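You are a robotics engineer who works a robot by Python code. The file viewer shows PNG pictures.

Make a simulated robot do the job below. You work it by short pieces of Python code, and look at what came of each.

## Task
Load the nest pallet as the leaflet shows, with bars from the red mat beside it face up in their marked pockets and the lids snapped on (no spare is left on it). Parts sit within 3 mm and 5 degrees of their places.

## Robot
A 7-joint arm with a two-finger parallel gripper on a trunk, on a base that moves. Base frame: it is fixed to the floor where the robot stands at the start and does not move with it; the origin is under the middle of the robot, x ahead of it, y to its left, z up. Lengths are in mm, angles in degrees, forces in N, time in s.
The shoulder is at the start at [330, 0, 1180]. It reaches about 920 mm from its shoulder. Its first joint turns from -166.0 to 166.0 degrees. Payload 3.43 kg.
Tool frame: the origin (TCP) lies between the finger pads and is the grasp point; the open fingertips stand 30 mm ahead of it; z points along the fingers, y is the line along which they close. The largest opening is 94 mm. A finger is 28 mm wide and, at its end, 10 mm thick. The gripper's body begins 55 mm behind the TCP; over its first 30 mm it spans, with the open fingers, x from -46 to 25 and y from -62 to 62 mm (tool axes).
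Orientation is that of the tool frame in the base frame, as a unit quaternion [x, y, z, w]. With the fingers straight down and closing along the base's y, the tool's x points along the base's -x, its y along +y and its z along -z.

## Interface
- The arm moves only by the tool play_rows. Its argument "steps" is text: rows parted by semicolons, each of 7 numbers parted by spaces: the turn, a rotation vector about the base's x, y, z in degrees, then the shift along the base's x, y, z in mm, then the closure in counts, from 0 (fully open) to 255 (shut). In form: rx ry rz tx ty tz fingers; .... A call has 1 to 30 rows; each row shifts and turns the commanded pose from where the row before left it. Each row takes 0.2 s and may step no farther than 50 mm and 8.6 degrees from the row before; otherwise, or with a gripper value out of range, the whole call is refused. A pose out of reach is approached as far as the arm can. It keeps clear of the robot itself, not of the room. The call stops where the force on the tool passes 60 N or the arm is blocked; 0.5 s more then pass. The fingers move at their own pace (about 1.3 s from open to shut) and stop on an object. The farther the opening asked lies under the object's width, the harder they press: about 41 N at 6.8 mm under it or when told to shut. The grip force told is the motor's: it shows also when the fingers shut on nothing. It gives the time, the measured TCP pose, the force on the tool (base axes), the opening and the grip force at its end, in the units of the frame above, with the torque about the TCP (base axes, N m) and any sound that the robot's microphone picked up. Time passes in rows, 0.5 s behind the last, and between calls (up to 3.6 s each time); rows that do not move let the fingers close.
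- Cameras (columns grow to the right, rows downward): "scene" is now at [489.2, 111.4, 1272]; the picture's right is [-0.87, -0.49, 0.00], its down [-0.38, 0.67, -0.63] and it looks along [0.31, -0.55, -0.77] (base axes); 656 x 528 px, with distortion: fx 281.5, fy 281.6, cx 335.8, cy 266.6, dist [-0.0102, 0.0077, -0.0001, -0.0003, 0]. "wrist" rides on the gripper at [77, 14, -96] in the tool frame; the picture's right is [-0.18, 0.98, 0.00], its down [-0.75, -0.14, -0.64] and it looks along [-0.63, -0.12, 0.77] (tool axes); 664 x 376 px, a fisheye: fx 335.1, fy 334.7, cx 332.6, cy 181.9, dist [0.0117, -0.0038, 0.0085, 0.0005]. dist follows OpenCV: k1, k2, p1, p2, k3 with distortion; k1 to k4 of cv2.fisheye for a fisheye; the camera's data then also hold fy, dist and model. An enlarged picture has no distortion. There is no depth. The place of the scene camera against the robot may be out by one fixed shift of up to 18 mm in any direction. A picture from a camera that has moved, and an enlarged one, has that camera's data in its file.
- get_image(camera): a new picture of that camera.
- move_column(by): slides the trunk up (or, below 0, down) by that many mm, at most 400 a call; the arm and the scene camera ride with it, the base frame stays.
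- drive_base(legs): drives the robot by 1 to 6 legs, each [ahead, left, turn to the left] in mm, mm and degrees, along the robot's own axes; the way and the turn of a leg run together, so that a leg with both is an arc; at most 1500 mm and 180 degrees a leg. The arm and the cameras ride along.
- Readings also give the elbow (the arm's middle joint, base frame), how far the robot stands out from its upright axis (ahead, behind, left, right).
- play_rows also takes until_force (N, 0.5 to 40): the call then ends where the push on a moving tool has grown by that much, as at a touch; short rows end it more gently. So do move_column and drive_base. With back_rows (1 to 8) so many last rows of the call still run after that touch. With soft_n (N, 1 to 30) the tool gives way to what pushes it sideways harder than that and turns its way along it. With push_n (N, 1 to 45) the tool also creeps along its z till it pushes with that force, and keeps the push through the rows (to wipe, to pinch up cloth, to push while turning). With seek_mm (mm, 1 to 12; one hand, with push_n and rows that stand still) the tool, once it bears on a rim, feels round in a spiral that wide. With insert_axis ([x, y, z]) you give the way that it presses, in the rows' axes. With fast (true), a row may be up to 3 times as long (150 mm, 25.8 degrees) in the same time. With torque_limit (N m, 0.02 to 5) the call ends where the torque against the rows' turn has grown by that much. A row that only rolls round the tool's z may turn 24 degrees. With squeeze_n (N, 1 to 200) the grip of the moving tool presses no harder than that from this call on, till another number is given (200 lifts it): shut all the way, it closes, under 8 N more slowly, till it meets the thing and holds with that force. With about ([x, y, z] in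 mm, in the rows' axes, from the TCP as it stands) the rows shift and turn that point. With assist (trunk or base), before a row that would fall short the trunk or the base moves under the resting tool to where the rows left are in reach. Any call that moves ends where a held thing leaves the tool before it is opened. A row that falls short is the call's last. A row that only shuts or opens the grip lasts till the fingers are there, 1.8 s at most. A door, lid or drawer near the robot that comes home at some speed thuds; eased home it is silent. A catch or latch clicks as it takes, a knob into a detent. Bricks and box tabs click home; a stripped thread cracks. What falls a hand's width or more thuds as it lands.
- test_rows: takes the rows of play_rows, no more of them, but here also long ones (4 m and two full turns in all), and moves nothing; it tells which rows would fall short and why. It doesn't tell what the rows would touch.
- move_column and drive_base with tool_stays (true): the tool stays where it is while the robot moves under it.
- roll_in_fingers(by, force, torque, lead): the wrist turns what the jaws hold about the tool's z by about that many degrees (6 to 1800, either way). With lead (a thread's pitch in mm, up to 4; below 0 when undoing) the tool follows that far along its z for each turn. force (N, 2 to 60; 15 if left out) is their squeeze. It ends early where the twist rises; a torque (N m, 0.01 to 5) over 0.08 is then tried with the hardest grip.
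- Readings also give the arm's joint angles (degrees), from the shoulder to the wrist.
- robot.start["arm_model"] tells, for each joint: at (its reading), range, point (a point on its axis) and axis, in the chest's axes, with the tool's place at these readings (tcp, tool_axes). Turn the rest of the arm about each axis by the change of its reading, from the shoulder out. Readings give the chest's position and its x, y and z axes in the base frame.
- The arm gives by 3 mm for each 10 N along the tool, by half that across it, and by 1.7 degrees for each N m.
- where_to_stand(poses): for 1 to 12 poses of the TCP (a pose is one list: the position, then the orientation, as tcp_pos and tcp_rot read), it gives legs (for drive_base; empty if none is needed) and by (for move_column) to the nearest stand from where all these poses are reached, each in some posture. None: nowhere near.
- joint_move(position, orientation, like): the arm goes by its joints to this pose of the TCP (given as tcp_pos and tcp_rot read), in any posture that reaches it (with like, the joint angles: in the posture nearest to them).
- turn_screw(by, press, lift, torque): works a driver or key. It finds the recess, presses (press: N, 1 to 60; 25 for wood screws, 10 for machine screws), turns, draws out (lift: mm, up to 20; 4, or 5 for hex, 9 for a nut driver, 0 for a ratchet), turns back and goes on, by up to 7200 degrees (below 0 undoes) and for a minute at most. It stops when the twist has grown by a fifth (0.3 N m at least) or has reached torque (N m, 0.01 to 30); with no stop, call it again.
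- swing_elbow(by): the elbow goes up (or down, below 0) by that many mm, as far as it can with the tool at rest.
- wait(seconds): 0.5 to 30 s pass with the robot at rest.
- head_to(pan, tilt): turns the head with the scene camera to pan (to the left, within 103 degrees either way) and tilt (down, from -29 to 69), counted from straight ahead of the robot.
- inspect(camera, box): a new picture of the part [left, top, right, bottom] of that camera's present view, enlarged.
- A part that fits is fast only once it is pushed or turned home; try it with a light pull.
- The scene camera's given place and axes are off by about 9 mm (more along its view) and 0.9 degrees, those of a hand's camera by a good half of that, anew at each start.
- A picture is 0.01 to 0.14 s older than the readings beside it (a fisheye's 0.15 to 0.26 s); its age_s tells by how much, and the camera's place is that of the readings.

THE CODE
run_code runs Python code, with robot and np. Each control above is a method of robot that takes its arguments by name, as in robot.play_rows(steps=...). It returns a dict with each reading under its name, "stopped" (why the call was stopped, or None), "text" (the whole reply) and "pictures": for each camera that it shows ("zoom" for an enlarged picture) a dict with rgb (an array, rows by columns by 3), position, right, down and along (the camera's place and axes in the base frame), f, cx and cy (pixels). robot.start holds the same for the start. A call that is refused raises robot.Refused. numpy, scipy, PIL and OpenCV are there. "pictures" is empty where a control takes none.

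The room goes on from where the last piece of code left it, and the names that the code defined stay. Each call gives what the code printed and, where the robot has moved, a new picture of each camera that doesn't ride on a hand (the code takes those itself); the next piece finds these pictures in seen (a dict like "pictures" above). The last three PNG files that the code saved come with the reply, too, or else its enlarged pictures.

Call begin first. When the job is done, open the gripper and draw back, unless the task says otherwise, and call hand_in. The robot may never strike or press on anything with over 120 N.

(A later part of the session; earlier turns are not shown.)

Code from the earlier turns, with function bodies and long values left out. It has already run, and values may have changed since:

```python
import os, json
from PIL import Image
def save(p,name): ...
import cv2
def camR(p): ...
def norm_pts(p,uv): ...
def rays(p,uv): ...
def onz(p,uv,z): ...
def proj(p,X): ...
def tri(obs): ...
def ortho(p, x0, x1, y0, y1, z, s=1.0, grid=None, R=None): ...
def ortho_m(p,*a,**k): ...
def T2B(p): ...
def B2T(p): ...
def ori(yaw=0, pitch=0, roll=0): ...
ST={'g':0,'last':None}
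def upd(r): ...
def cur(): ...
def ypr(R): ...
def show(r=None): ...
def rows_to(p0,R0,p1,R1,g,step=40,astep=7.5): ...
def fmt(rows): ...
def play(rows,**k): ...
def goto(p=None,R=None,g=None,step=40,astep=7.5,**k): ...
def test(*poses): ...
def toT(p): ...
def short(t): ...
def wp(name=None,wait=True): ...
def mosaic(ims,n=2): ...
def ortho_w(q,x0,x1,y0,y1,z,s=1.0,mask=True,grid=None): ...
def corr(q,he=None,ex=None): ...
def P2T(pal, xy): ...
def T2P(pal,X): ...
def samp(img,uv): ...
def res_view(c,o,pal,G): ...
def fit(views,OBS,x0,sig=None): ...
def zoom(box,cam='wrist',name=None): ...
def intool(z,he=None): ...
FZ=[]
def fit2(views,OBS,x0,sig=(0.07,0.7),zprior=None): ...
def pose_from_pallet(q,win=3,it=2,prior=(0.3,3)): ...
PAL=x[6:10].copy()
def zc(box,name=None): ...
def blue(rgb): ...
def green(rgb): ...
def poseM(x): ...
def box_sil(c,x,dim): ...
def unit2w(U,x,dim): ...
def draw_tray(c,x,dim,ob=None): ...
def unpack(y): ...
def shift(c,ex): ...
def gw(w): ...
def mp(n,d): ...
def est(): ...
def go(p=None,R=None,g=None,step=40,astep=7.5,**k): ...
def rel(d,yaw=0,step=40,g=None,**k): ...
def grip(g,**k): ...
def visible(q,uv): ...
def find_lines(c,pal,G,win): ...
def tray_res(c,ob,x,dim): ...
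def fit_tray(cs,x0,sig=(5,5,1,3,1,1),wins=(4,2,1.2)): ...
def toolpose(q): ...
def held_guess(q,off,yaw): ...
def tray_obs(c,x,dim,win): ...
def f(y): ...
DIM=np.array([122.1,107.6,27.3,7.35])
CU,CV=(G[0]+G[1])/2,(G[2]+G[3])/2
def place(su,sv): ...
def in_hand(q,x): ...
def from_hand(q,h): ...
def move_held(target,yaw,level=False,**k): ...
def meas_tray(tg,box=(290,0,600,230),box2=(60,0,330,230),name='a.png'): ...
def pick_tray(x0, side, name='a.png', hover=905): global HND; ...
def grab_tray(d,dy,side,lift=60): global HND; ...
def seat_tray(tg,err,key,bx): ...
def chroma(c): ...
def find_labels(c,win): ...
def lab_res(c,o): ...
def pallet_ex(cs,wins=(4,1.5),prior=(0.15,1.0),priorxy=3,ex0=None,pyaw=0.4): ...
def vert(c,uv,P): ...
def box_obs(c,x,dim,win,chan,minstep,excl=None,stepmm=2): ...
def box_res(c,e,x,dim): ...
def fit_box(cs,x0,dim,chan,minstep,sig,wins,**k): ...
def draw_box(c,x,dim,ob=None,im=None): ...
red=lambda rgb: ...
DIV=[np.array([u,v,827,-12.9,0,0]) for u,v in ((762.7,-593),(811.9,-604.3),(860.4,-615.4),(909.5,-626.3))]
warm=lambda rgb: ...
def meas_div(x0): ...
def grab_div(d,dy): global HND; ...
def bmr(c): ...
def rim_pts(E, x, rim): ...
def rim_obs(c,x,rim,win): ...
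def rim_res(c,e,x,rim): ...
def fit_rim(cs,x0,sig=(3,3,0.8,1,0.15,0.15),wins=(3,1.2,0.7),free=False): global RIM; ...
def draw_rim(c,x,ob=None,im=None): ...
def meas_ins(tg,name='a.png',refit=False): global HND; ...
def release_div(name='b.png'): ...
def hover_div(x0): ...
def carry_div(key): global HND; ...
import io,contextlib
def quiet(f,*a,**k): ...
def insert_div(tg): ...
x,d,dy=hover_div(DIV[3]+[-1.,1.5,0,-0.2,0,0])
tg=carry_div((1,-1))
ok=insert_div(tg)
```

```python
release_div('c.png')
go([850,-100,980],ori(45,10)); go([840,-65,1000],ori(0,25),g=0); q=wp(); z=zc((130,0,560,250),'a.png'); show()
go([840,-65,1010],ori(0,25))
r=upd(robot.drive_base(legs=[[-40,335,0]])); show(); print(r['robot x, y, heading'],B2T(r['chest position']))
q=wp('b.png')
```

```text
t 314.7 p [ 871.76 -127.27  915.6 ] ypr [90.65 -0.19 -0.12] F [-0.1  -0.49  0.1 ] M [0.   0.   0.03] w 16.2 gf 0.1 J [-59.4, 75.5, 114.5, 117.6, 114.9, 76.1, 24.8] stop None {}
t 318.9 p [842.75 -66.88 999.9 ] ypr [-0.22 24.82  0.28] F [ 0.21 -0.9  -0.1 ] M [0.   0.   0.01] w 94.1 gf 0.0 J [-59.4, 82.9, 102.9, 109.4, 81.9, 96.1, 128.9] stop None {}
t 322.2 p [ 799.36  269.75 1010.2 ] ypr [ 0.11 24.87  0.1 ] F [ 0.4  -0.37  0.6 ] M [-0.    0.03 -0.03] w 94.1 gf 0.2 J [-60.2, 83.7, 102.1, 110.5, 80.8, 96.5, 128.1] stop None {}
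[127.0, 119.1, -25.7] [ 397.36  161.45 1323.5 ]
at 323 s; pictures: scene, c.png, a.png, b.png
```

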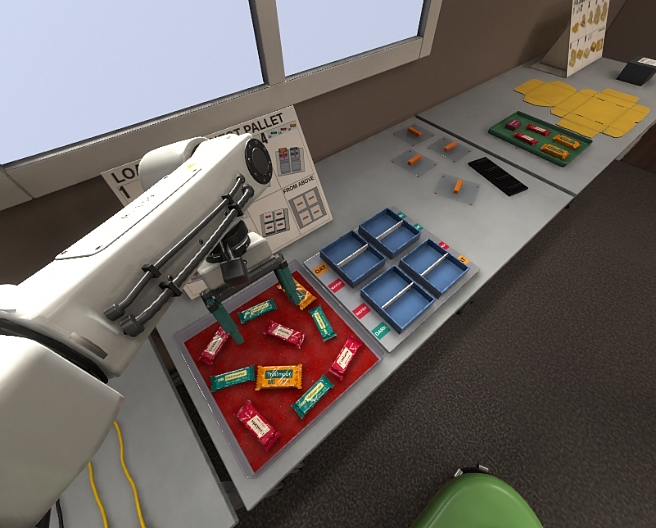

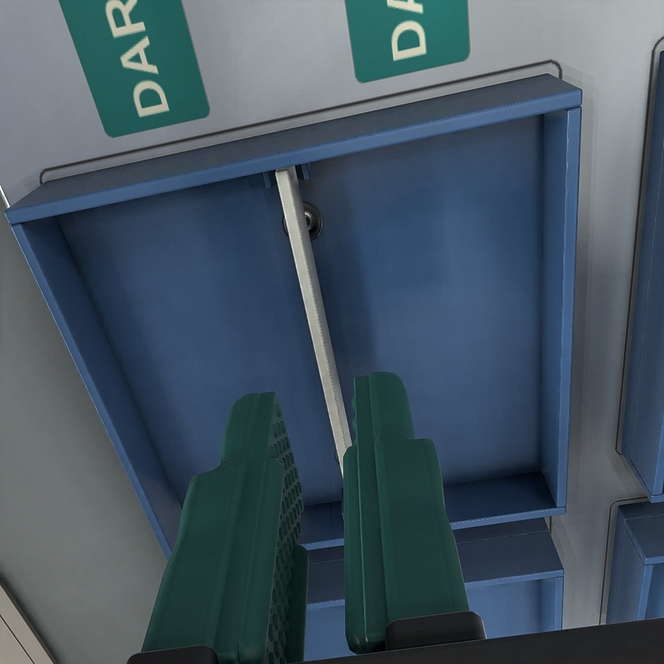

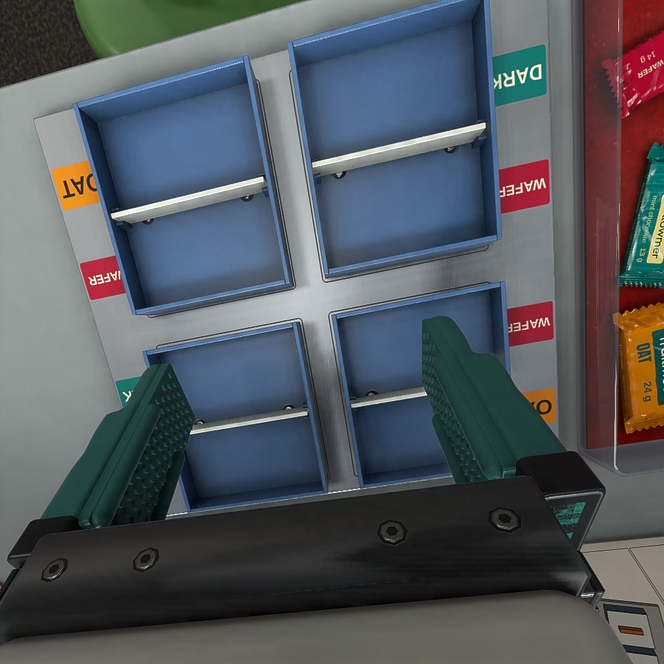

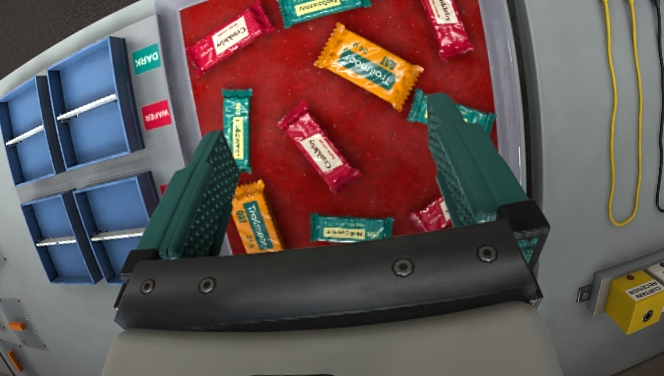

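```python
z=zc((150,0,530,200)); MV=[corr(q),z]
go([915,275,1010],ori(0,22)); q=wp(); show(); z=zc((130,0,530,130),'b.png'); MV+=[corr(q),z]
Image.fromarray(ortho(z,650,1010,90,450,832,3,grid=50)).save('a.png')
```

```text
t 325.0 p [ 914.52  277.38 1010.6 ] ypr [ 0.19 22.18 -0.12] F [-0.06 -0.58 -0.1 ] M [-0.02  0.01 -0.01] w 94.1 gf 0.1 J [-46.3, 83.5, 99.1, 83.9, 81.7, 97.5, 141.2] stop None {}
at 325 s; pictures: scene, b.png, a.png
```

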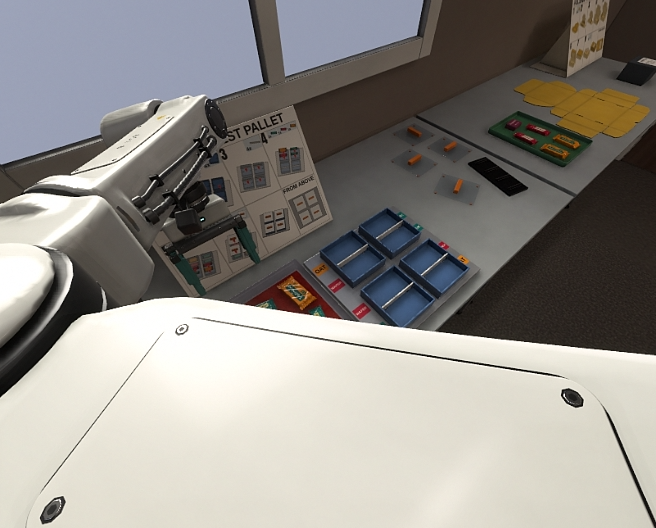

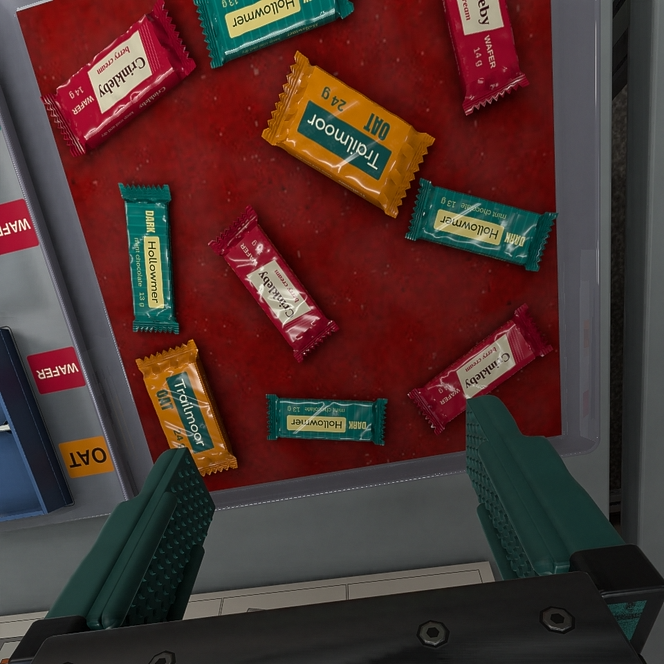

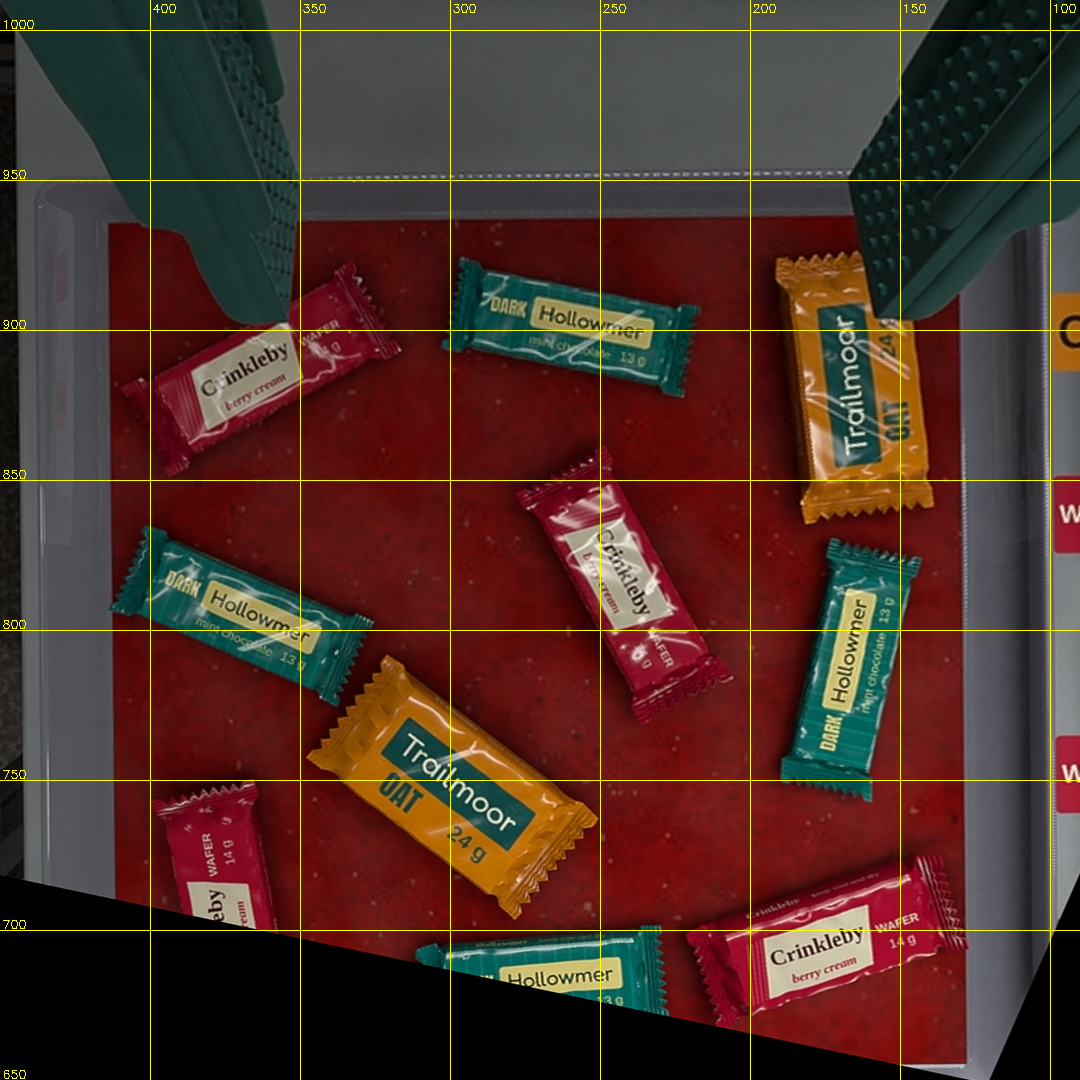

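```python
def onplane_tool(z,uv,ax,val):
    c=intool(z); d=rays(c,uv); o=c['position']; return o+d*((val-o[ax])/d[:,ax])[:,None]
zz=FZ[3]; P=onplane_tool(zz,[(240,168),(300,155),(350,146),(400,154),(430,190),(465,280),(490,385),(586,388),(630,480),(663,640)],0,14); P[:,1]-=zz['w']/2; print(P)
zf=zoom((400,80,560,240)); save(zf,'c.png')
im=np.concatenate([ortho(MV[1],650,1010,90,450,832,2),ortho(MV[3],650,1010,90,450,832,2)],1)
Image.fromarray(im).save('a.png'); print(MV[1]['position'],MV[3]['position'])
sift=cv2.SIFT_create(); k1,d1_=sift.detectAndCompute(cv2.cvtColor(im[:,:720],cv2.COLOR_RGB2GRAY),None); k2,d2_=sift.detectAndCompute(cv2.cvtColor(im[:,720:],cv2.COLOR_RGB2GRAY),None)
ms=[m for m,n in cv2.BFMatcher().knnMatch(d1_,d2_,k=2) if m.distance<0.7*n.distance]
def o2w(pt): return np.array([1010-pt[1]/2,450-pt[0]/2,832])
X=[]
for m in ms:
    x_,e=tri([(MV[1],proj(MV[1],o2w(k1[m.queryIdx].pt))[0]),(MV[3],proj(MV[3],o2w(k2[m.trainIdx].pt))[0])])
    if e[0]<1.5 and 810<x_[2]<880: X.append(x_)
X=np.array(X)
for n,c_ in dict(O1=(881,165),O2=(748,299),D1=(901,260),D2=(805,370),D3=(787,167),D4=(685,268),W1=(887,363),W2=(815,242),W3=(697,175),W4=(705,378)).items():
    m=np.linalg.norm(X[:,:2]-c_,axis=1)<24; print(n,m.sum(),np.median(X[m,2]) if m.any() else None)
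```

```text
[[ 14.     0.41  29.52]
 [ 14.     3.89  29.87]
 [ 14.     6.76  29.93]
 [ 14.     9.31  27.93]
 [ 14.    10.24  23.14]
 [ 14.    10.42  12.88]
 [ 14.     9.89   2.55]
 [ 14.    14.17   0.96]
 [ 14.    14.47  -7.18]
 [ 14.    13.25 -19.03]]
[ 770.16  284.73 1136.15] [ 878.29  292.98 1135.21]
O1 10 835.2147226635502
O2 12 834.9544866784164
D1 4 829.2190828600047
D2 0 None
D3 1 827.6424252368366
D4 2 820.6256919188654
W1 0 None
W2 0 None
W3 8 832.4028838828257
W4 0 None
at 325 s; pictures: c.png, a.png
```

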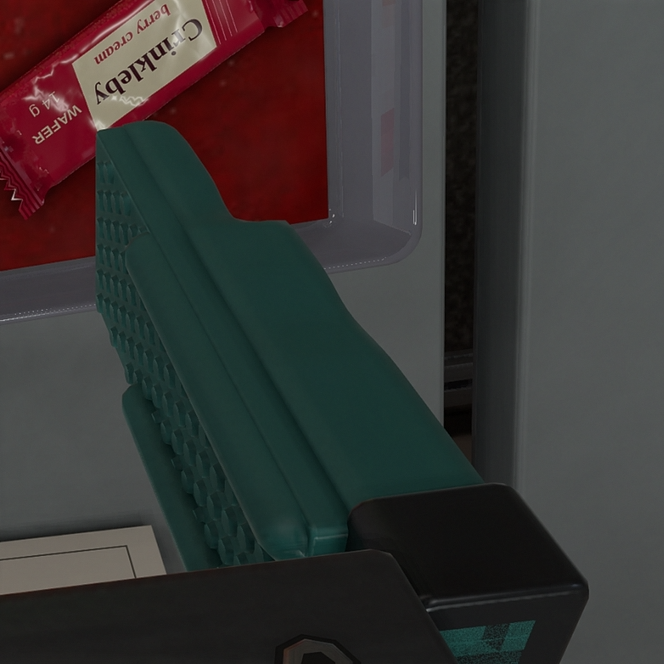

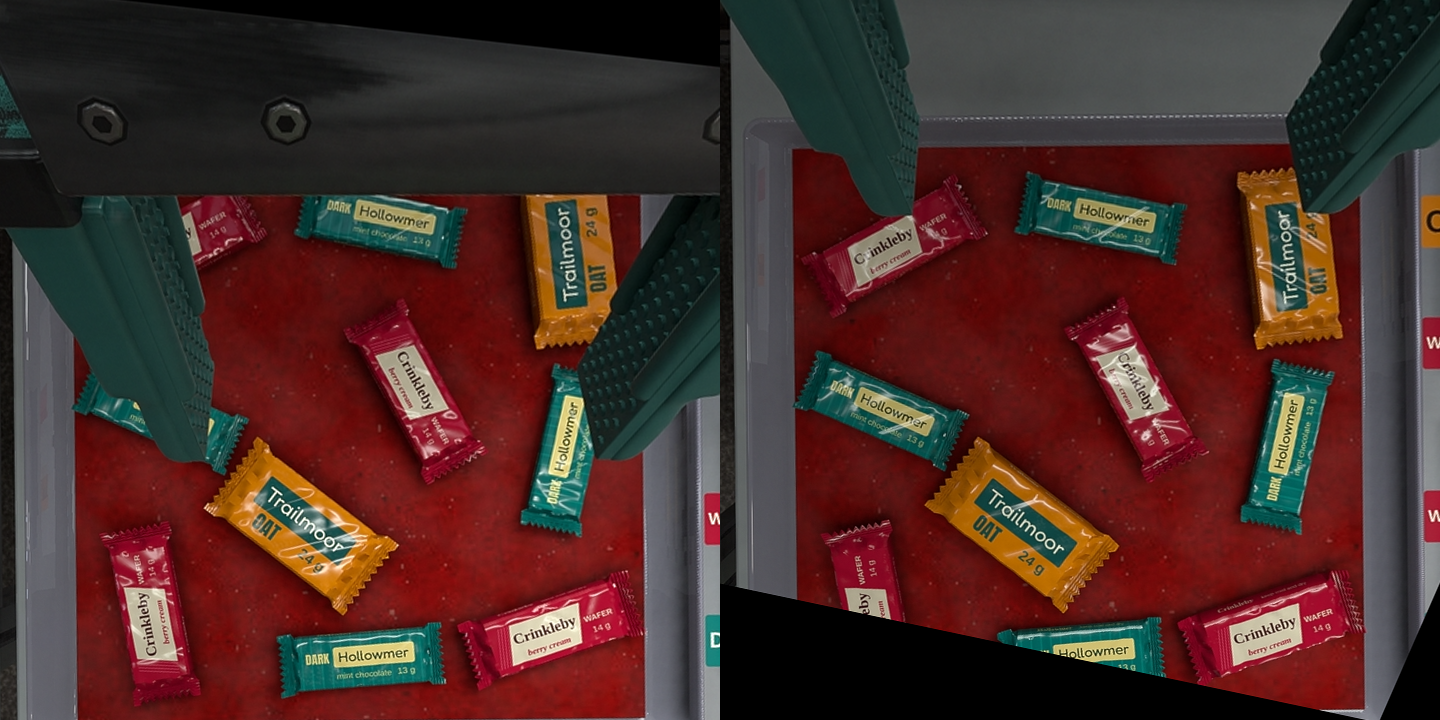

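```python
go([860,150,980],ori(45,10)); go([875,130,950],ori(90,0)); q=wp(); show(); z=zc((180,0,480,200),'b.png'); MV+=[corr(q),z]
Image.fromarray(np.concatenate([ortho(MV[3],780,980,60,240,823,4,grid=20),ortho(z,780,980,60,240,823,4,grid=20)],1)).save('a.png'); print(z['position'])
```

```text
t 329.3 p [875.2  131.96 950.4 ] ypr [89.67  0.18 -0.29] F [-0.03  0.76 -0.3 ] M [0.   0.02 0.  ] w 94.1 gf 0.1 J [-47.6, 73.7, 105.2, 112.1, 111.2, 82.4, 21.9] stop None {}
[ 856.4    51.57 1053.53]
at 329 s; pictures: scene, b.png, a.png
```

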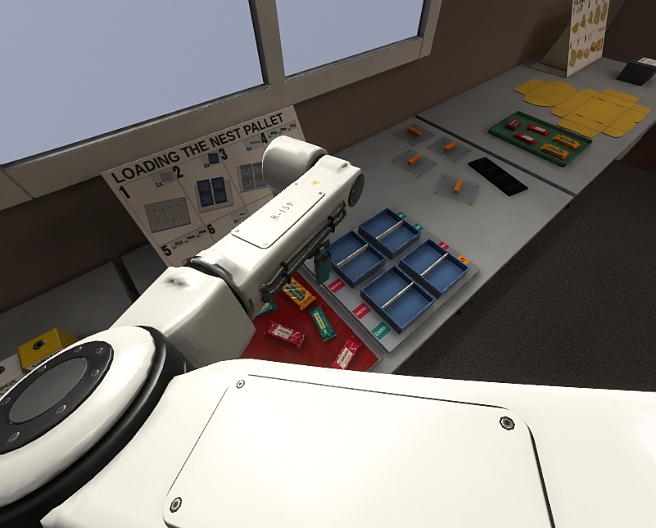

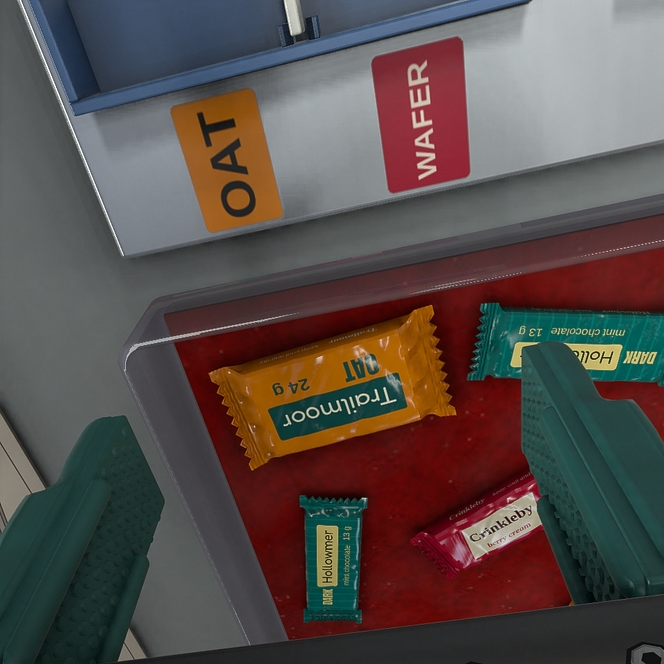

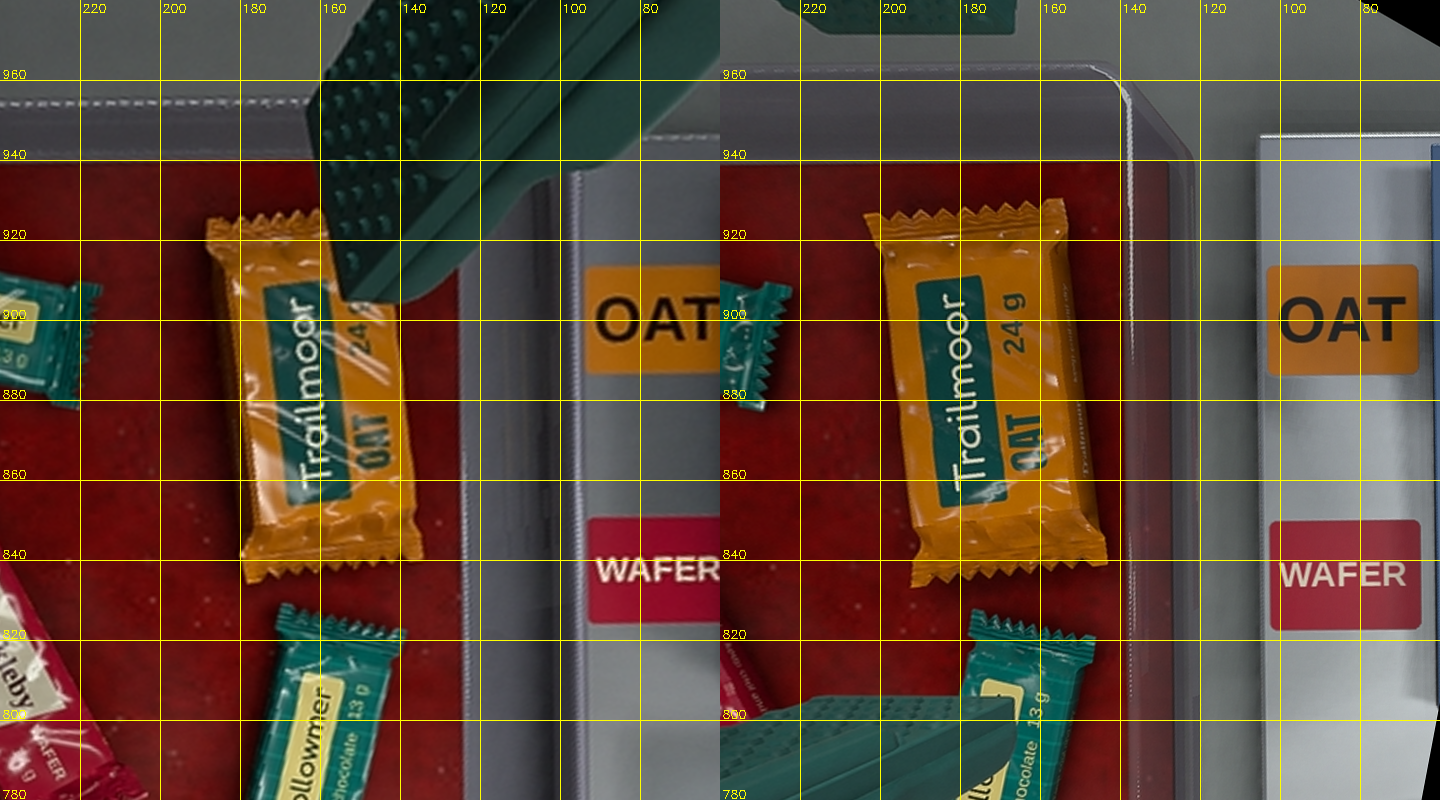

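```python
ZM=823.0
KIND={'O':dict(h=14.7,w=40),'W':dict(h=12,w=31),'D':dict(h=8,w=28)}
BARS=dict(O1=(881,165.5,96),O2=(748,299,-36),D1=(901,260,-12),D2=(805,370,-23),D3=(787,167,80),W1=(887,363,28),W2=(815,242,-62),W3=(697,175,18))
def ortho_l(c,cen,yaw,z,hx,hy,s=6):
    # local x up, local y left
    xs=np.arange(hx,-hx,-1/s); ys=np.arange(hy,-hy,-1/s); X,Y=np.meshgrid(xs,ys,indexing='ij')
    P=P2T(np.array([cen[0],cen[1],z,yaw]),np.stack([X.ravel(),Y.ravel()],1))
    uv=proj(c,P).reshape(X.shape+(2,)).astype(np.float32)
    return cv2.remap(c['rgb'],uv[...,0],uv[...,1],cv2.INTER_CUBIC)
def barmask(im,k):
    f=cv2.GaussianBlur(im,(0,0),1).astype(float); R,Gc,B=f[...,0],f[...,1],f[...,2]; S=f.sum(2)+20
    if k=='O': m=((Gc-B)/S>0.10)&(R>Gc)
    elif k=='W': m=((B-Gc)/S>0.055)&(R>B*1.3)
    else: m=((Gc-R)/S>0.10)&(Gc>B*0.9)
    return m.astype(np.uint8)
def meas_bar(c,k,guess,zb,s=6,hx=34,hy=58):
    z=zb+KIND[k]['h']/2; im=ortho_l(c,guess,guess[2],z,hx,hy,s); m=barmask(im,k)
    m=cv2.morphologyEx(m,cv2.MORPH_OPEN,np.ones((3,3),np.uint8)); mc=cv2.morphologyEx(m,cv2.MORPH_CLOSE,np.ones((9,9),np.uint8))
    n,lab,st,_=cv2.connectedComponentsWithStats(mc); i=1+np.argmax(st[1:,4])
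    yy,xx=np.nonzero(lab==i); L=np.stack([hx-yy/s,hy-xx/s],1)
    a=0
    for it in range(3):
        Rz=np.array([[np.cos(a),-np.sin(a)],[np.sin(a),np.cos(a)]]); Q=L@Rz
        y0,y1=np.percentile(Q[:,1],[0.15,99.85]); ends=[]
        for lo,hi in ((y0,y0+7),(y1-7,y1)):
            e=Q[(Q[:,1]>=lo)&(Q[:,1]<=hi)]; x0,x1=np.percentile(e[:,0],[0.5,99.5]); ends.append(((x0+x1)/2,(lo+hi)/2,x1-x0))
        ends=np.array(ends); a-=np.arctan2(ends[1,0]-ends[0,0],ends[1,1]-ends[0,1])
    cl=Rz@ends[:,:2].mean(0); mid=Q[abs(Q[:,1]-ends[:,1].mean())<14]; x0,x1=np.percentile(mid[:,0],[0.3,99.7])
    P=P2T(np.array([guess[0],guess[1],z,guess[2]]),cl)[0]; out=np.array([P[0],P[1],guess[2]+np.degrees(a)])
    print('bar',k,out,'len %.1f'%(y1-y0),'fins',ends[:,2],'body w %.1f off %.1f'%(x1-x0,(x0+x1)/2-ends[:,0].mean()))
    w=ends[:,2].mean()/2; C=(np.array([[w,y0],[w,y1],[-w,y1],[-w,y0]])+[ends[:,0].mean(),0])@Rz.T
    im=im.copy(); cv2.polylines(im,[np.round(np.stack([(hy-C[:,1])*s,(hx-C[:,0])*s],1)).astype(np.int32)],True,(255,255,0),1)
    return out,y1-y0,im
def hover_bar(n):
    b=np.array(BARS[n],float); p,R=est()
    go([b[0],b[1],max(p[2],915)],ori(90+b[2]),g=0); go([b[0],b[1],905],ori(90+b[2]))
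    q=wp(); z=zc((225,0,425,200)); show()
    b,L,im=meas_bar(z,n[0],b,ZM); KIND[n[0]]['L']=L; Image.fromarray(im).save('a.png'); BARS[n]=tuple(b)
    p,R=toolpose(q); return np.r_[b[:2]-p[:2],0],(90+b[2]-ypr(R)[0]+180)%360-180
d,dy=hover_bar('D1'); print(d,dy)
```

```text
t 331.8 p [900.92 259.63 905.1 ] ypr [78.12 -0.26  0.  ] F [-0.22  0.23  0.5 ] M [0.   0.02 0.02] w 94.1 gf 0.0 J [-56.2, 74.6, 109.9, 100.7, 109.8, 74.3, 51.5] stop None {}
bar D [903.05 262.14 -11.66] len 85.2 fins [30.75 31.02] body w 27.0 off 0.0
[0.8  3.59 0.  ] 0.26614137344253663
at 332 s; pictures: scene, a.png
```

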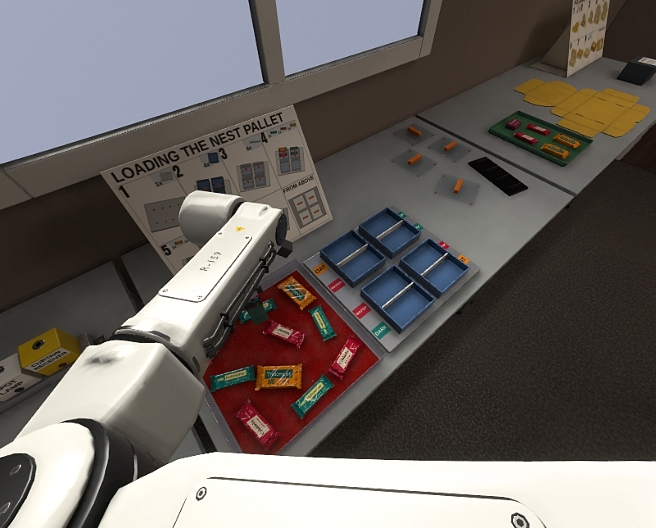

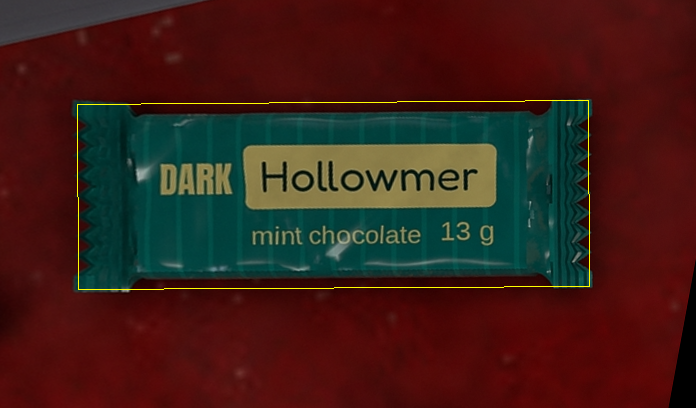

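```python
def grab_bar(n,d,dy,opening,tipz=1.5,touch=True):
    global HB
    k=n[0]; grip(gw(opening)); rel([d[0],d[1],-12],dy,step=12)
    p,R=est(); r=rel([0,0,ZM+30+tipz+3-p[2]],step=6,until_force=4); show()
    assert not r['stopped']
    if touch:
        r=rel([0,0,-9],step=1.5,until_force=3); print('touch at',est()[0][2]-30); assert r['stopped']
        rel([0,0,tipz])
    else: rel([0,0,-3],step=1.5)
    zg=est()[0][2]; grip(255,squeeze_n=6); upd(robot.wait(seconds=0.5)); show()
    rel([0,0,8],step=4); rel([0,0,915-zg-8],step=18); q=wp(); z=zc((225,0,405,130),'a.png'); show()
    return q,z,zg
q,z,zg=grab_bar('D1',d,dy,34)
```

```text
t 337.1 p [902.85 264.2  855.  ] ypr [78.12 -0.31  0.1 ] F [ 0.91  0.65 -0.7 ] M [ 0.01 -0.    0.02] w 33.7 gf 0.1 J [-54.7, 71.0, 113.0, 94.6, 112.4, 70.2, 53.7] stop None {}
STOPPED: stopped in row 3: the force on the tool changed by as much as was asked; the commanded pose now lies on the row's line, as far along as the tool got
touch at 826.1472707410044
t 342.1 p [903.02 261.74 857.7 ] ypr [78.48 -0.31  0.1 ] F [0.28 0.35 0.7 ] M [-0.03  0.01  0.06] w 26.7 gf 4.4 J [-54.5, 71.0, 113.0, 94.6, 112.2, 70.3, 53.3] stop None {}
t 344.5 p [901.76 263.69 913.7 ] ypr [78.63 -0.21  0.15] F [-0.63 -0.08 -0.8 ] M [-0.   -0.02  0.03] w 26.7 gf 4.7 J [-56.3, 76.1, 109.8, 101.1, 108.2, 74.3, 51.3] stop None {}
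at 345 s; pictures: scene, a.png
```

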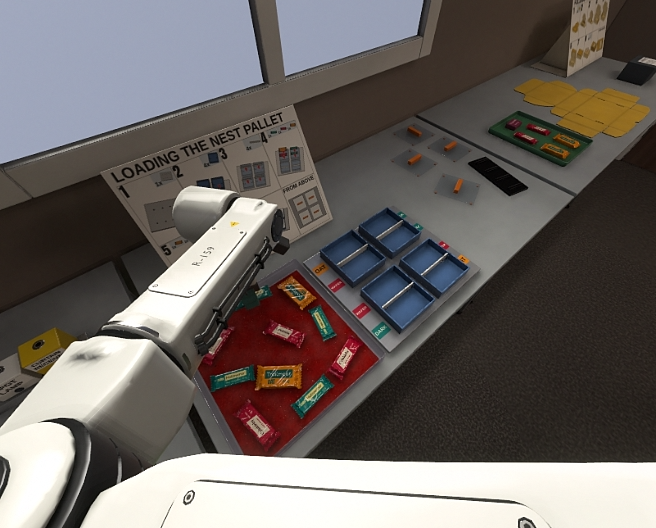

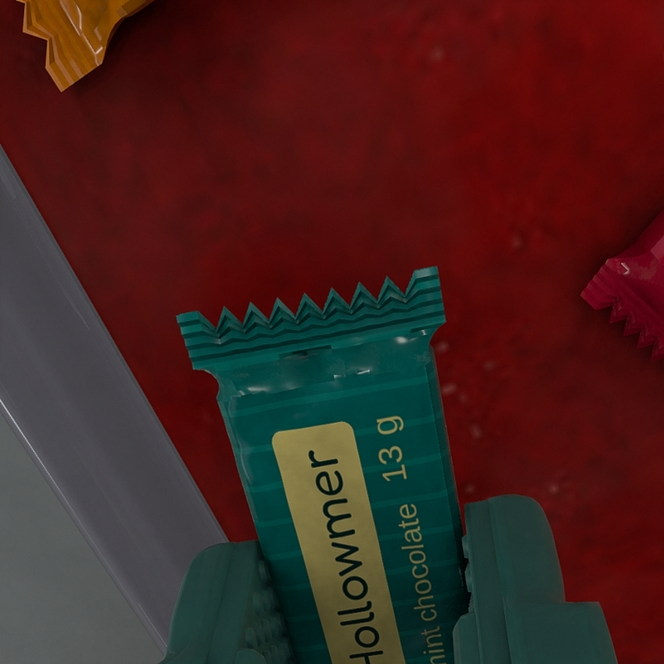

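```python
ZM=825.4; KIND['O']['h']=12.5; KIND['W']['h']=11; KIND['D']['L']=84.1
def bar_in_hand(z,k,zb,L):
    c=intool(z); s=8; xs=np.arange(56,24,-1/s); ys=np.arange(-30,30,1/s); X,Y=np.meshgrid(xs,ys,indexing='ij')
    uv=proj(c,np.stack([X.ravel(),Y.ravel(),np.full(X.size,zb-KIND[k]['h']/2)],1)).reshape(X.shape+(2,)).astype(np.float32)
    im=cv2.remap(z['rgb'],uv[...,0],uv[...,1],cv2.INTER_CUBIC); m=cv2.morphologyEx(barmask(im,k),cv2.MORPH_OPEN,np.ones((3,3),np.uint8))
    n,lab,st,_=cv2.connectedComponentsWithStats(cv2.morphologyEx(m,cv2.MORPH_CLOSE,np.ones((7,7),np.uint8))); m=lab==1+np.argmax(st[1:,4])
    x,y=X[m],Y[m]; xt=np.percentile(x,99.7); e=x>xt-7; y0,y1=np.percentile(y[e],[0.5,99.5])
    print('in hand: end x %.1f fin y %.1f..%.1f'%(xt,y0,y1))
    return np.array([xt-L/2,0,zb]),(y0+y1)/2
HB,fy=bar_in_hand(z,'D',zg-ZM,KIND['D']['L']); print(HB,fy,zg)
def meas_pocket(key,side,name='a.png'):
    tg=place(*key); q=wp()
    z=zc((130,0,440,230) if False else ((200,0,560,230) if side>0 else (90,0,450,230)))
    x,obs=fit_rim([z],np.r_[tg[:2],tg[2]+1,PAL[3],0,0])
    R,t=poseM(x); P=R@[side*30.1,0,0]+t; p,Rt=toolpose(q); B=p+Rt.apply(HB)
    err=np.r_[P[:2]-B[:2],B[2]-x[2]-DIM[3],(90+x[3]-ypr(Rt)[0]+90)%180-90]; print('  err du dv, above floor, dyaw',err)
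    Image.fromarray(draw_rim(z,x,obs[0])).save(name); return err
def carry_bar(key,side,yaw=90.55):
    tg=P2T(PAL,[key[0]*CU+side*30.1,key[1]*CV])[0]; R=ori(yaw); p=tg-R.apply(HB*[1,1,0]); 
    t=test(([p[0],p[1],915],R),([p[0],p[1],872],R)); assert t.startswith('every'),t
    go([p[0],p[1],915],R,step=35); go([p[0],p[1],866+HB[2]],R,step=8); show()
carry_bar((1,-1),1); err=meas_pocket((1,-1),1)
```

```text
in hand: end x 44.1 fin y -15.4..15.0
[ 2.08  0.   32.25] -0.1875 857.6507237410274
t 348.4 p [ 899.34 -125.91  898.  ] ypr [90.59  0.03 -0.25] F [0.   0.22 0.1 ] M [-0.    0.01  0.01] w 26.7 gf 4.7 J [-7.7, 68.1, 98.8, 82.5, 111.1, 79.2, 10.5] stop None {}
rim [ 871.11 -128.39  834.62    0.69   -0.09    0.02]  n [64, 39, 45, 53] res 0.04
  err du dv, above floor, dyaw [ 1.33  0.15 24.61  0.06]
at 349 s; pictures: scene, a.png
```

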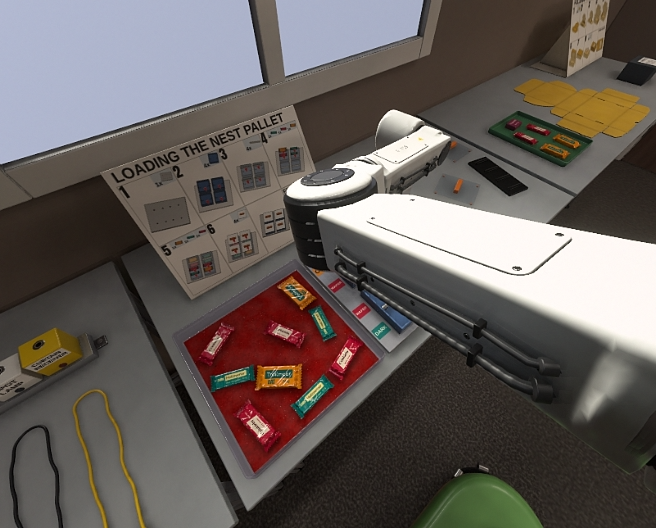

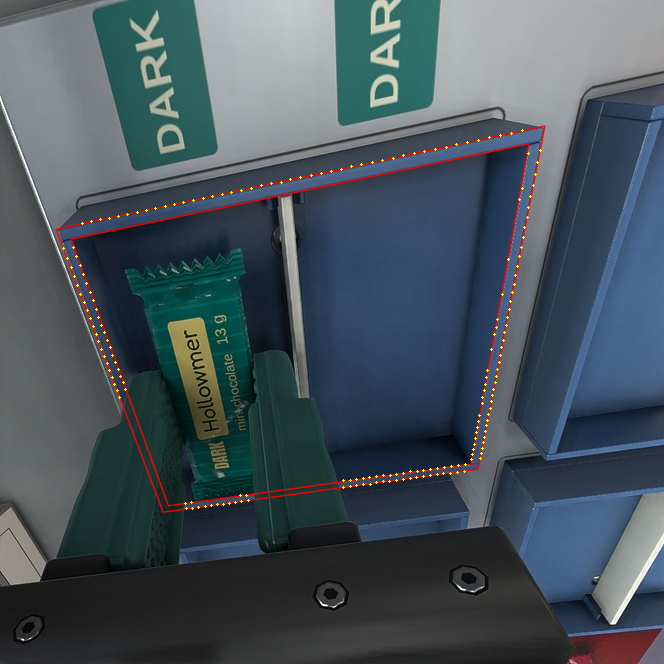

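```python
PLACED={}
def check_bar(key,side,k,name='a.png'):
    tg=place(*key); q=wp(); z=zc((200,0,560,230) if side>0 else (90,0,450,230)); zb=zc((225,0,425,200))
    x,obs=quiet(fit_rim,[z],np.r_[tg[:2],tg[2]+1,PAL[3],0,0]); R,t=poseM(x); P=R@[side*30.1,0,0]+t
    b,L,im=meas_bar(zb,k,np.r_[P[:2],x[3]],x[2]+DIM[3]-0.5,hx=32); Image.fromarray(im).save(name)
    e=b-np.r_[P[:2],x[3]]; print('  bar off its pocket centre by',e); PLACED[key,side]=e
def put_bar(key,side,k,err,opening):
    r=rel([err[0],err[1],-2],err[3],step=2,until_force=3); err=meas_pocket(key,side)
    r=rel([err[0]*.7,err[1]*.7,10-err[2]],step=3,until_force=3); assert not r['stopped']; err=meas_pocket(key,side)
    r=rel([err[0]*.7,err[1]*.7,-err[2]-5],step=1.5,until_force=3); show(); err=meas_pocket(key,side)
    assert err[2]<2
    grip(gw(opening)); show(); rel([0,0,30],step=6); grip(0); rel([0,0,12],step=12); check_bar(key,side,k)
put_bar((1,-1),1,'D',err,32)
```

```text
rim [ 870.76 -128.34  834.77    0.69   -0.02   -0.01]  n [61, 38, 45, 59] res 0.03
  err du dv, above floor, dyaw [ 0.8   0.14 22.56  0.05]
rim [ 871.89 -128.41  835.38    0.75   -0.2    -0.06]  n [64, 37, 45, 25] res 0.03
  err du dv, above floor, dyaw [ 0.08  0.08 10.9   0.09]
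STOPPED: stopped in row 10: the force on the tool changed by as much as was asked; the commanded pose now lies on the row's line, as far along as the tool got
t 354.6 p [ 901.92 -126.68  871.7 ] ypr [90.59 -0.1  -0.06] F [ 0.09 -0.18  1.4 ] M [ 0.01 -0.02 -0.02] w 26.7 gf 4.4 J [-6.5, 66.3, 100.0, 78.8, 112.0, 76.6, 12.0] stop stopped in row 10: the force on the tool changed by as much as was asked; the commanded pose now lies on the row's line, as far along as the tool got {}
rim [ 870.71 -128.15  833.58    0.7    -0.     -0.02]  n [68, 31, 45, 0] res 0.03
  err du dv, above floor, dyaw [-0.29 -0.28 -0.59  0.07]
t 355.9 p [ 902.05 -126.73  871.2 ] ypr [91.06 -0.16  0.03] F [ 0.22 -0.23 -0.3 ] M [-0.   -0.01  0.  ] w 31.7 gf 0.0 J [-6.4, 66.3, 99.9, 78.7, 112.0, 76.6, 11.6] stop None {}
bar D [ 900.   -127.06    0.97] len 83.8 fins [30.36 30.82] body w 26.5 off 0.1
  bar off its pocket centre by [0.63 0.02 0.3 ]
at 360 s; pictures: scene, a.png
```

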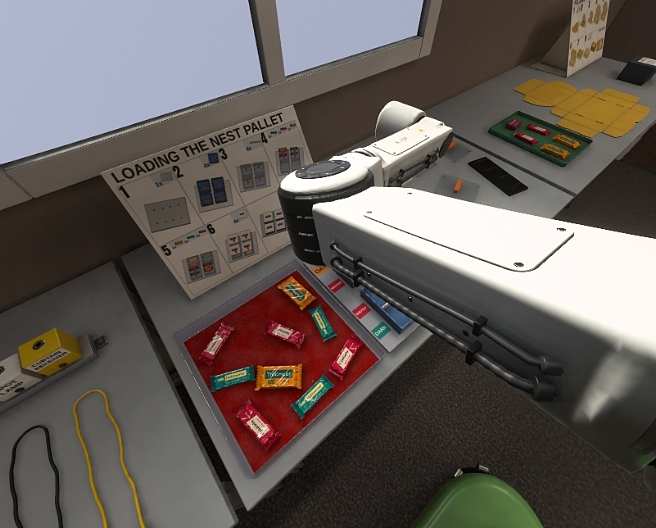

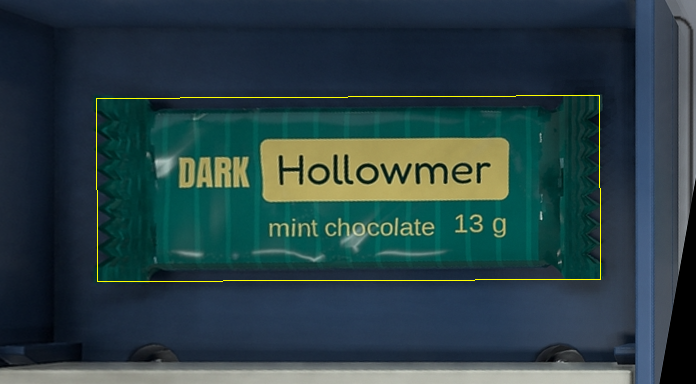

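```python
def pick_bar(n,opening,tipz=1.5):
    global HB
    b=BARS[n]; t=test(([b[0],b[1],915],ori(90+b[2])),([b[0],b[1],856],ori(90+b[2]))); assert t.startswith('every'),t
    d,dy=hover_bar(n); os.replace('a.png','c.png'); print(d,dy); assert abs(d).max()<7 and abs(dy)<6
    q,z,zg=grab_bar(n,d,dy,opening,tipz,touch=False); os.replace('a.png','b.png')
    assert ST['last']['gripper_width']>20
    HB,fy=bar_in_hand(z,n[0],zg-ZM,KIND[n[0]]['L']); print(HB,fy,zg)
pick_bar('D2',37)
carry_bar((1,-1),-1); err=meas_pocket((1,-1),-1)
```

```text
t 365.2 p [804.68 370.69 905.6 ] ypr [66.87 -0.3   0.13] F [-0.47  0.99  0.7 ] M [0.01 0.   0.03] w 93.8 gf 0.1 J [-75.3, 82.1, 119.4, 112.9, 110.4, 66.9, 68.8] stop None {}
bar D [804.14 372.44 -23.7 ] len 84.1 fins [30.51 30.82] body w 26.6 off 0.1
[-0.7  1.9  0. ] -0.5993484411021655
t 373.0 p [805.32 371.44 861.4 ] ypr [66.36 -0.04  0.11] F [0.23 0.44 0.1 ] M [-0.02 -0.01 -0.02] w 37.7 gf 0.0 J [-73.8, 78.2, 123.0, 107.6, 113.5, 63.7, 70.4] stop None {}
t 376.4 p [804.59 372.75 857.6 ] ypr [66.36 -0.04  0.11] F [-0.44  0.23  0.5 ] M [-0.01  0.03 -0.03] w 26.5 gf 5.0 J [-73.7, 78.0, 123.2, 107.2, 113.6, 63.5, 70.6] stop None {}
t 379.2 p [804.31 372.4  914.2 ] ypr [66.36 -0.04  0.11] F [-0.37 -0.84 -0.4 ] M [-0.05 -0.01 -0.01] w 26.5 gf 5.1 J [-75.6, 83.1, 118.8, 113.5, 109.2, 67.3, 69.7] stop None {}
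in hand: end x 42.8 fin y -15.2..15.1
[ 0.68  0.   31.92] -0.0625 857.3233917810228
t 383.4 p [ 839.43 -128.9   895.1 ] ypr [90.49 -0.29 -0.18] F [-0.72 -0.34 -0.4 ] M [0. 0. 0.] w 26.5 gf 5.0 J [-11.7, 64.9, 100.5, 95.5, 116.4, 83.2, 1.5] stop None {}
rim [ 870.12 -128.25  833.08    0.64    0.11   -0.34]  n [23, 80, 45, 30] res 0.01
  err du dv, above floor, dyaw [ 0.58  0.69 23.32  0.26]
at 384 s; pictures: scene, c.png, b.png, a.png
```

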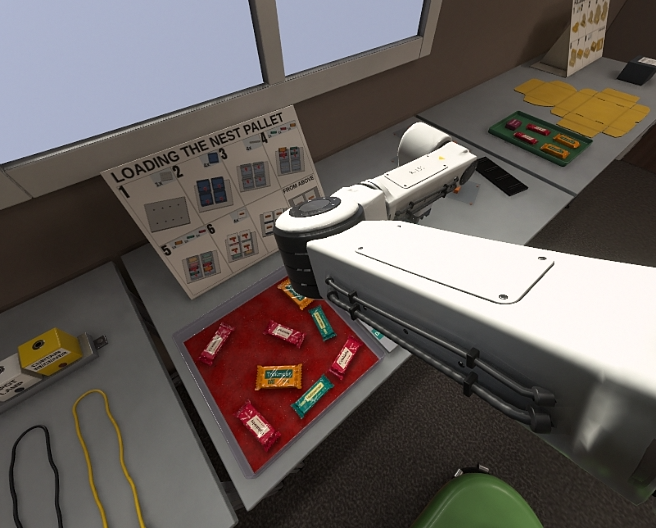

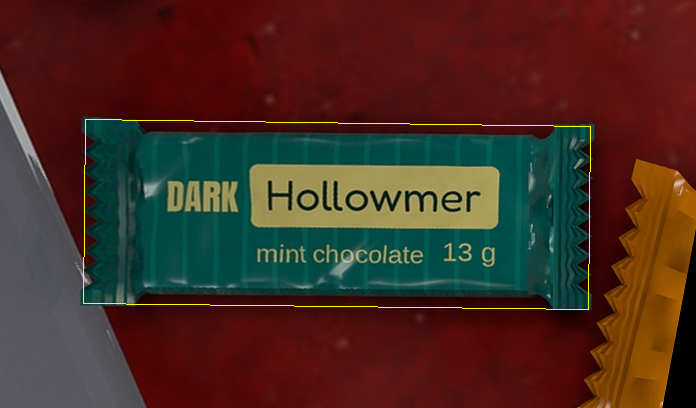

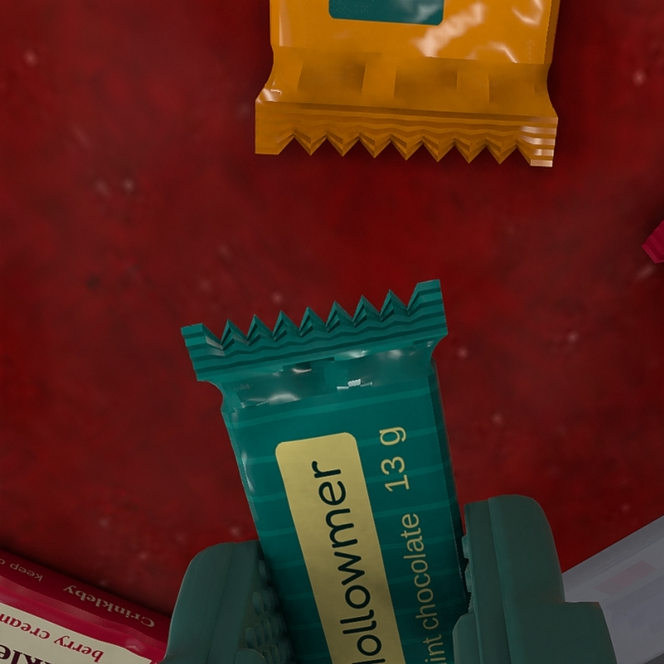

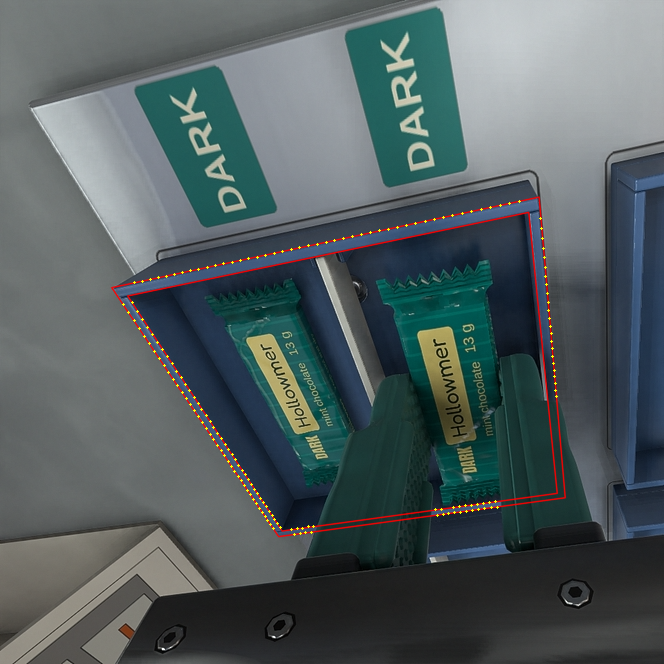

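```python
quiet_put=lambda *a: put_bar(*a)
put_bar((1,-1),-1,'D',err,32); os.replace('a.png','d.png')
pick_bar('W1',41)
carry_bar((1,1),-1); err=meas_pocket((1,1),-1)
Image.fromarray(np.concatenate([np.array(Image.open('d.png')),np.array(Image.open('c.png'))],0)).save('c.png')
```

```text
rim [ 869.37 -129.12  834.69    0.68   -0.08    0.08]  n [22, 80, 45, 31] res 0.01
  err du dv, above floor, dyaw [ 0.31  0.98 21.23 -0.23]
rim [ 868.87 -128.44  835.24    0.69   -0.      0.  ]  n [21, 79, 45, 0] res 0.01
  err du dv, above floor, dyaw [-0.24 -0.29  9.79 -0.19]
STOPPED: stopped in row 9: the force on the tool changed by as much as was asked; the commanded pose now lies on the row's line, as far along as the tool got
t 389.1 p [ 840.7 -128.3  873.6] ypr [90.9   0.03  0.16] F [-0.58 -0.17  0.2 ] M [0.01 0.03 0.02] w 26.5 gf 4.8 J [-11.4, 63.2, 101.8, 92.7, 117.6, 80.6, 2.5] stop stopped in row 9: the force on the tool changed by as much as was asked; the commanded pose now lies on the row's line, as far along as the tool got {}
rim [ 869.73 -128.35  833.92    0.71   -0.      0.06]  n [21, 68, 45, 0] res 0.01
  err du dv, above floor, dyaw [ 0.   -0.34 -0.2  -0.21]
t 390.4 p [ 839.73 -127.65  873.4 ] ypr [90.9   0.03  0.16] F [ 0.57 -0.5   0.  ] M [ 0.04 -0.03  0.  ] w 31.7 gf 0.2 J [-11.6, 63.1, 101.9, 92.9, 117.6, 80.6, 2.4] stop None {}
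bar D [ 838.46 -128.46    0.74] len 83.7 fins [30.5  30.67] body w 26.3 off 0.3
  bar off its pocket centre by [-0.47  0.84  0.06]
t 398.8 p [887.06 363.42 904.6 ] ypr [117.67   0.17  -0.16] F [-0.27 -0.13  0.1 ] M [-0.02 -0.01  0.01] w 94.1 gf 0.1 J [-66.4, 72.1, 106.4, 96.8, 110.4, 76.5, 26.5] stop None {}
bar W [885.25 364.86  28.93] len 87.9 fins [33.96 33.92] body w 29.2 off -0.1
[-0.13  2.37  0.  ] 1.0217351843779738
t 405.9 p [887.12 366.11 859.2 ] ypr [118.8   -0.08  -0.08] F [0.06 0.58 0.3 ] M [-0.01  0.03  0.  ] w 40.1 gf 0.0 J [-65.0, 68.7, 109.3, 91.3, 113.0, 72.7, 27.3] stop None {}
t 408.8 p [886.08 365.5  855.4 ] ypr [118.89  -0.08  -0.08] F [-1.34  0.25  0.5 ] M [-0.04  0.01 -0.03] w 28.8 gf 6.4 J [-64.9, 68.5, 109.4, 91.0, 113.1, 72.4, 27.3] stop None {}
t 411.1 p [886.17 365.54 914.6 ] ypr [118.89  -0.08  -0.08] F [ 0.71 -0.1   0.  ] M [-0.02 -0.02  0.  ] w 28.8 gf 6.3 J [-66.8, 72.9, 105.6, 97.6, 109.7, 77.6, 25.4] stop None {}
in hand: end x 43.9 fin y -17.8..16.2
[-0.08  0.   30.67] -0.75 856.0716246010722
t 414.6 p [840.52   1.47 896.7 ] ypr [90.4  0.   0. ] F [-0.36  0.05  0.3 ] M [ 0.01  0.03 -0.01] w 28.8 gf 6.5 J [-32.3, 66.0, 107.3, 108.5, 118.4, 82.7, 7.6] stop None {}
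rim [869.34   3.53 834.5    0.72  -0.39  -0.03]  n [23, 80, 45, 29] res 0.03
  err du dv, above floor, dyaw [-1.25  1.49 25.03  0.37]
at 415 s; pictures: scene, b.png, a.png, c.png
```

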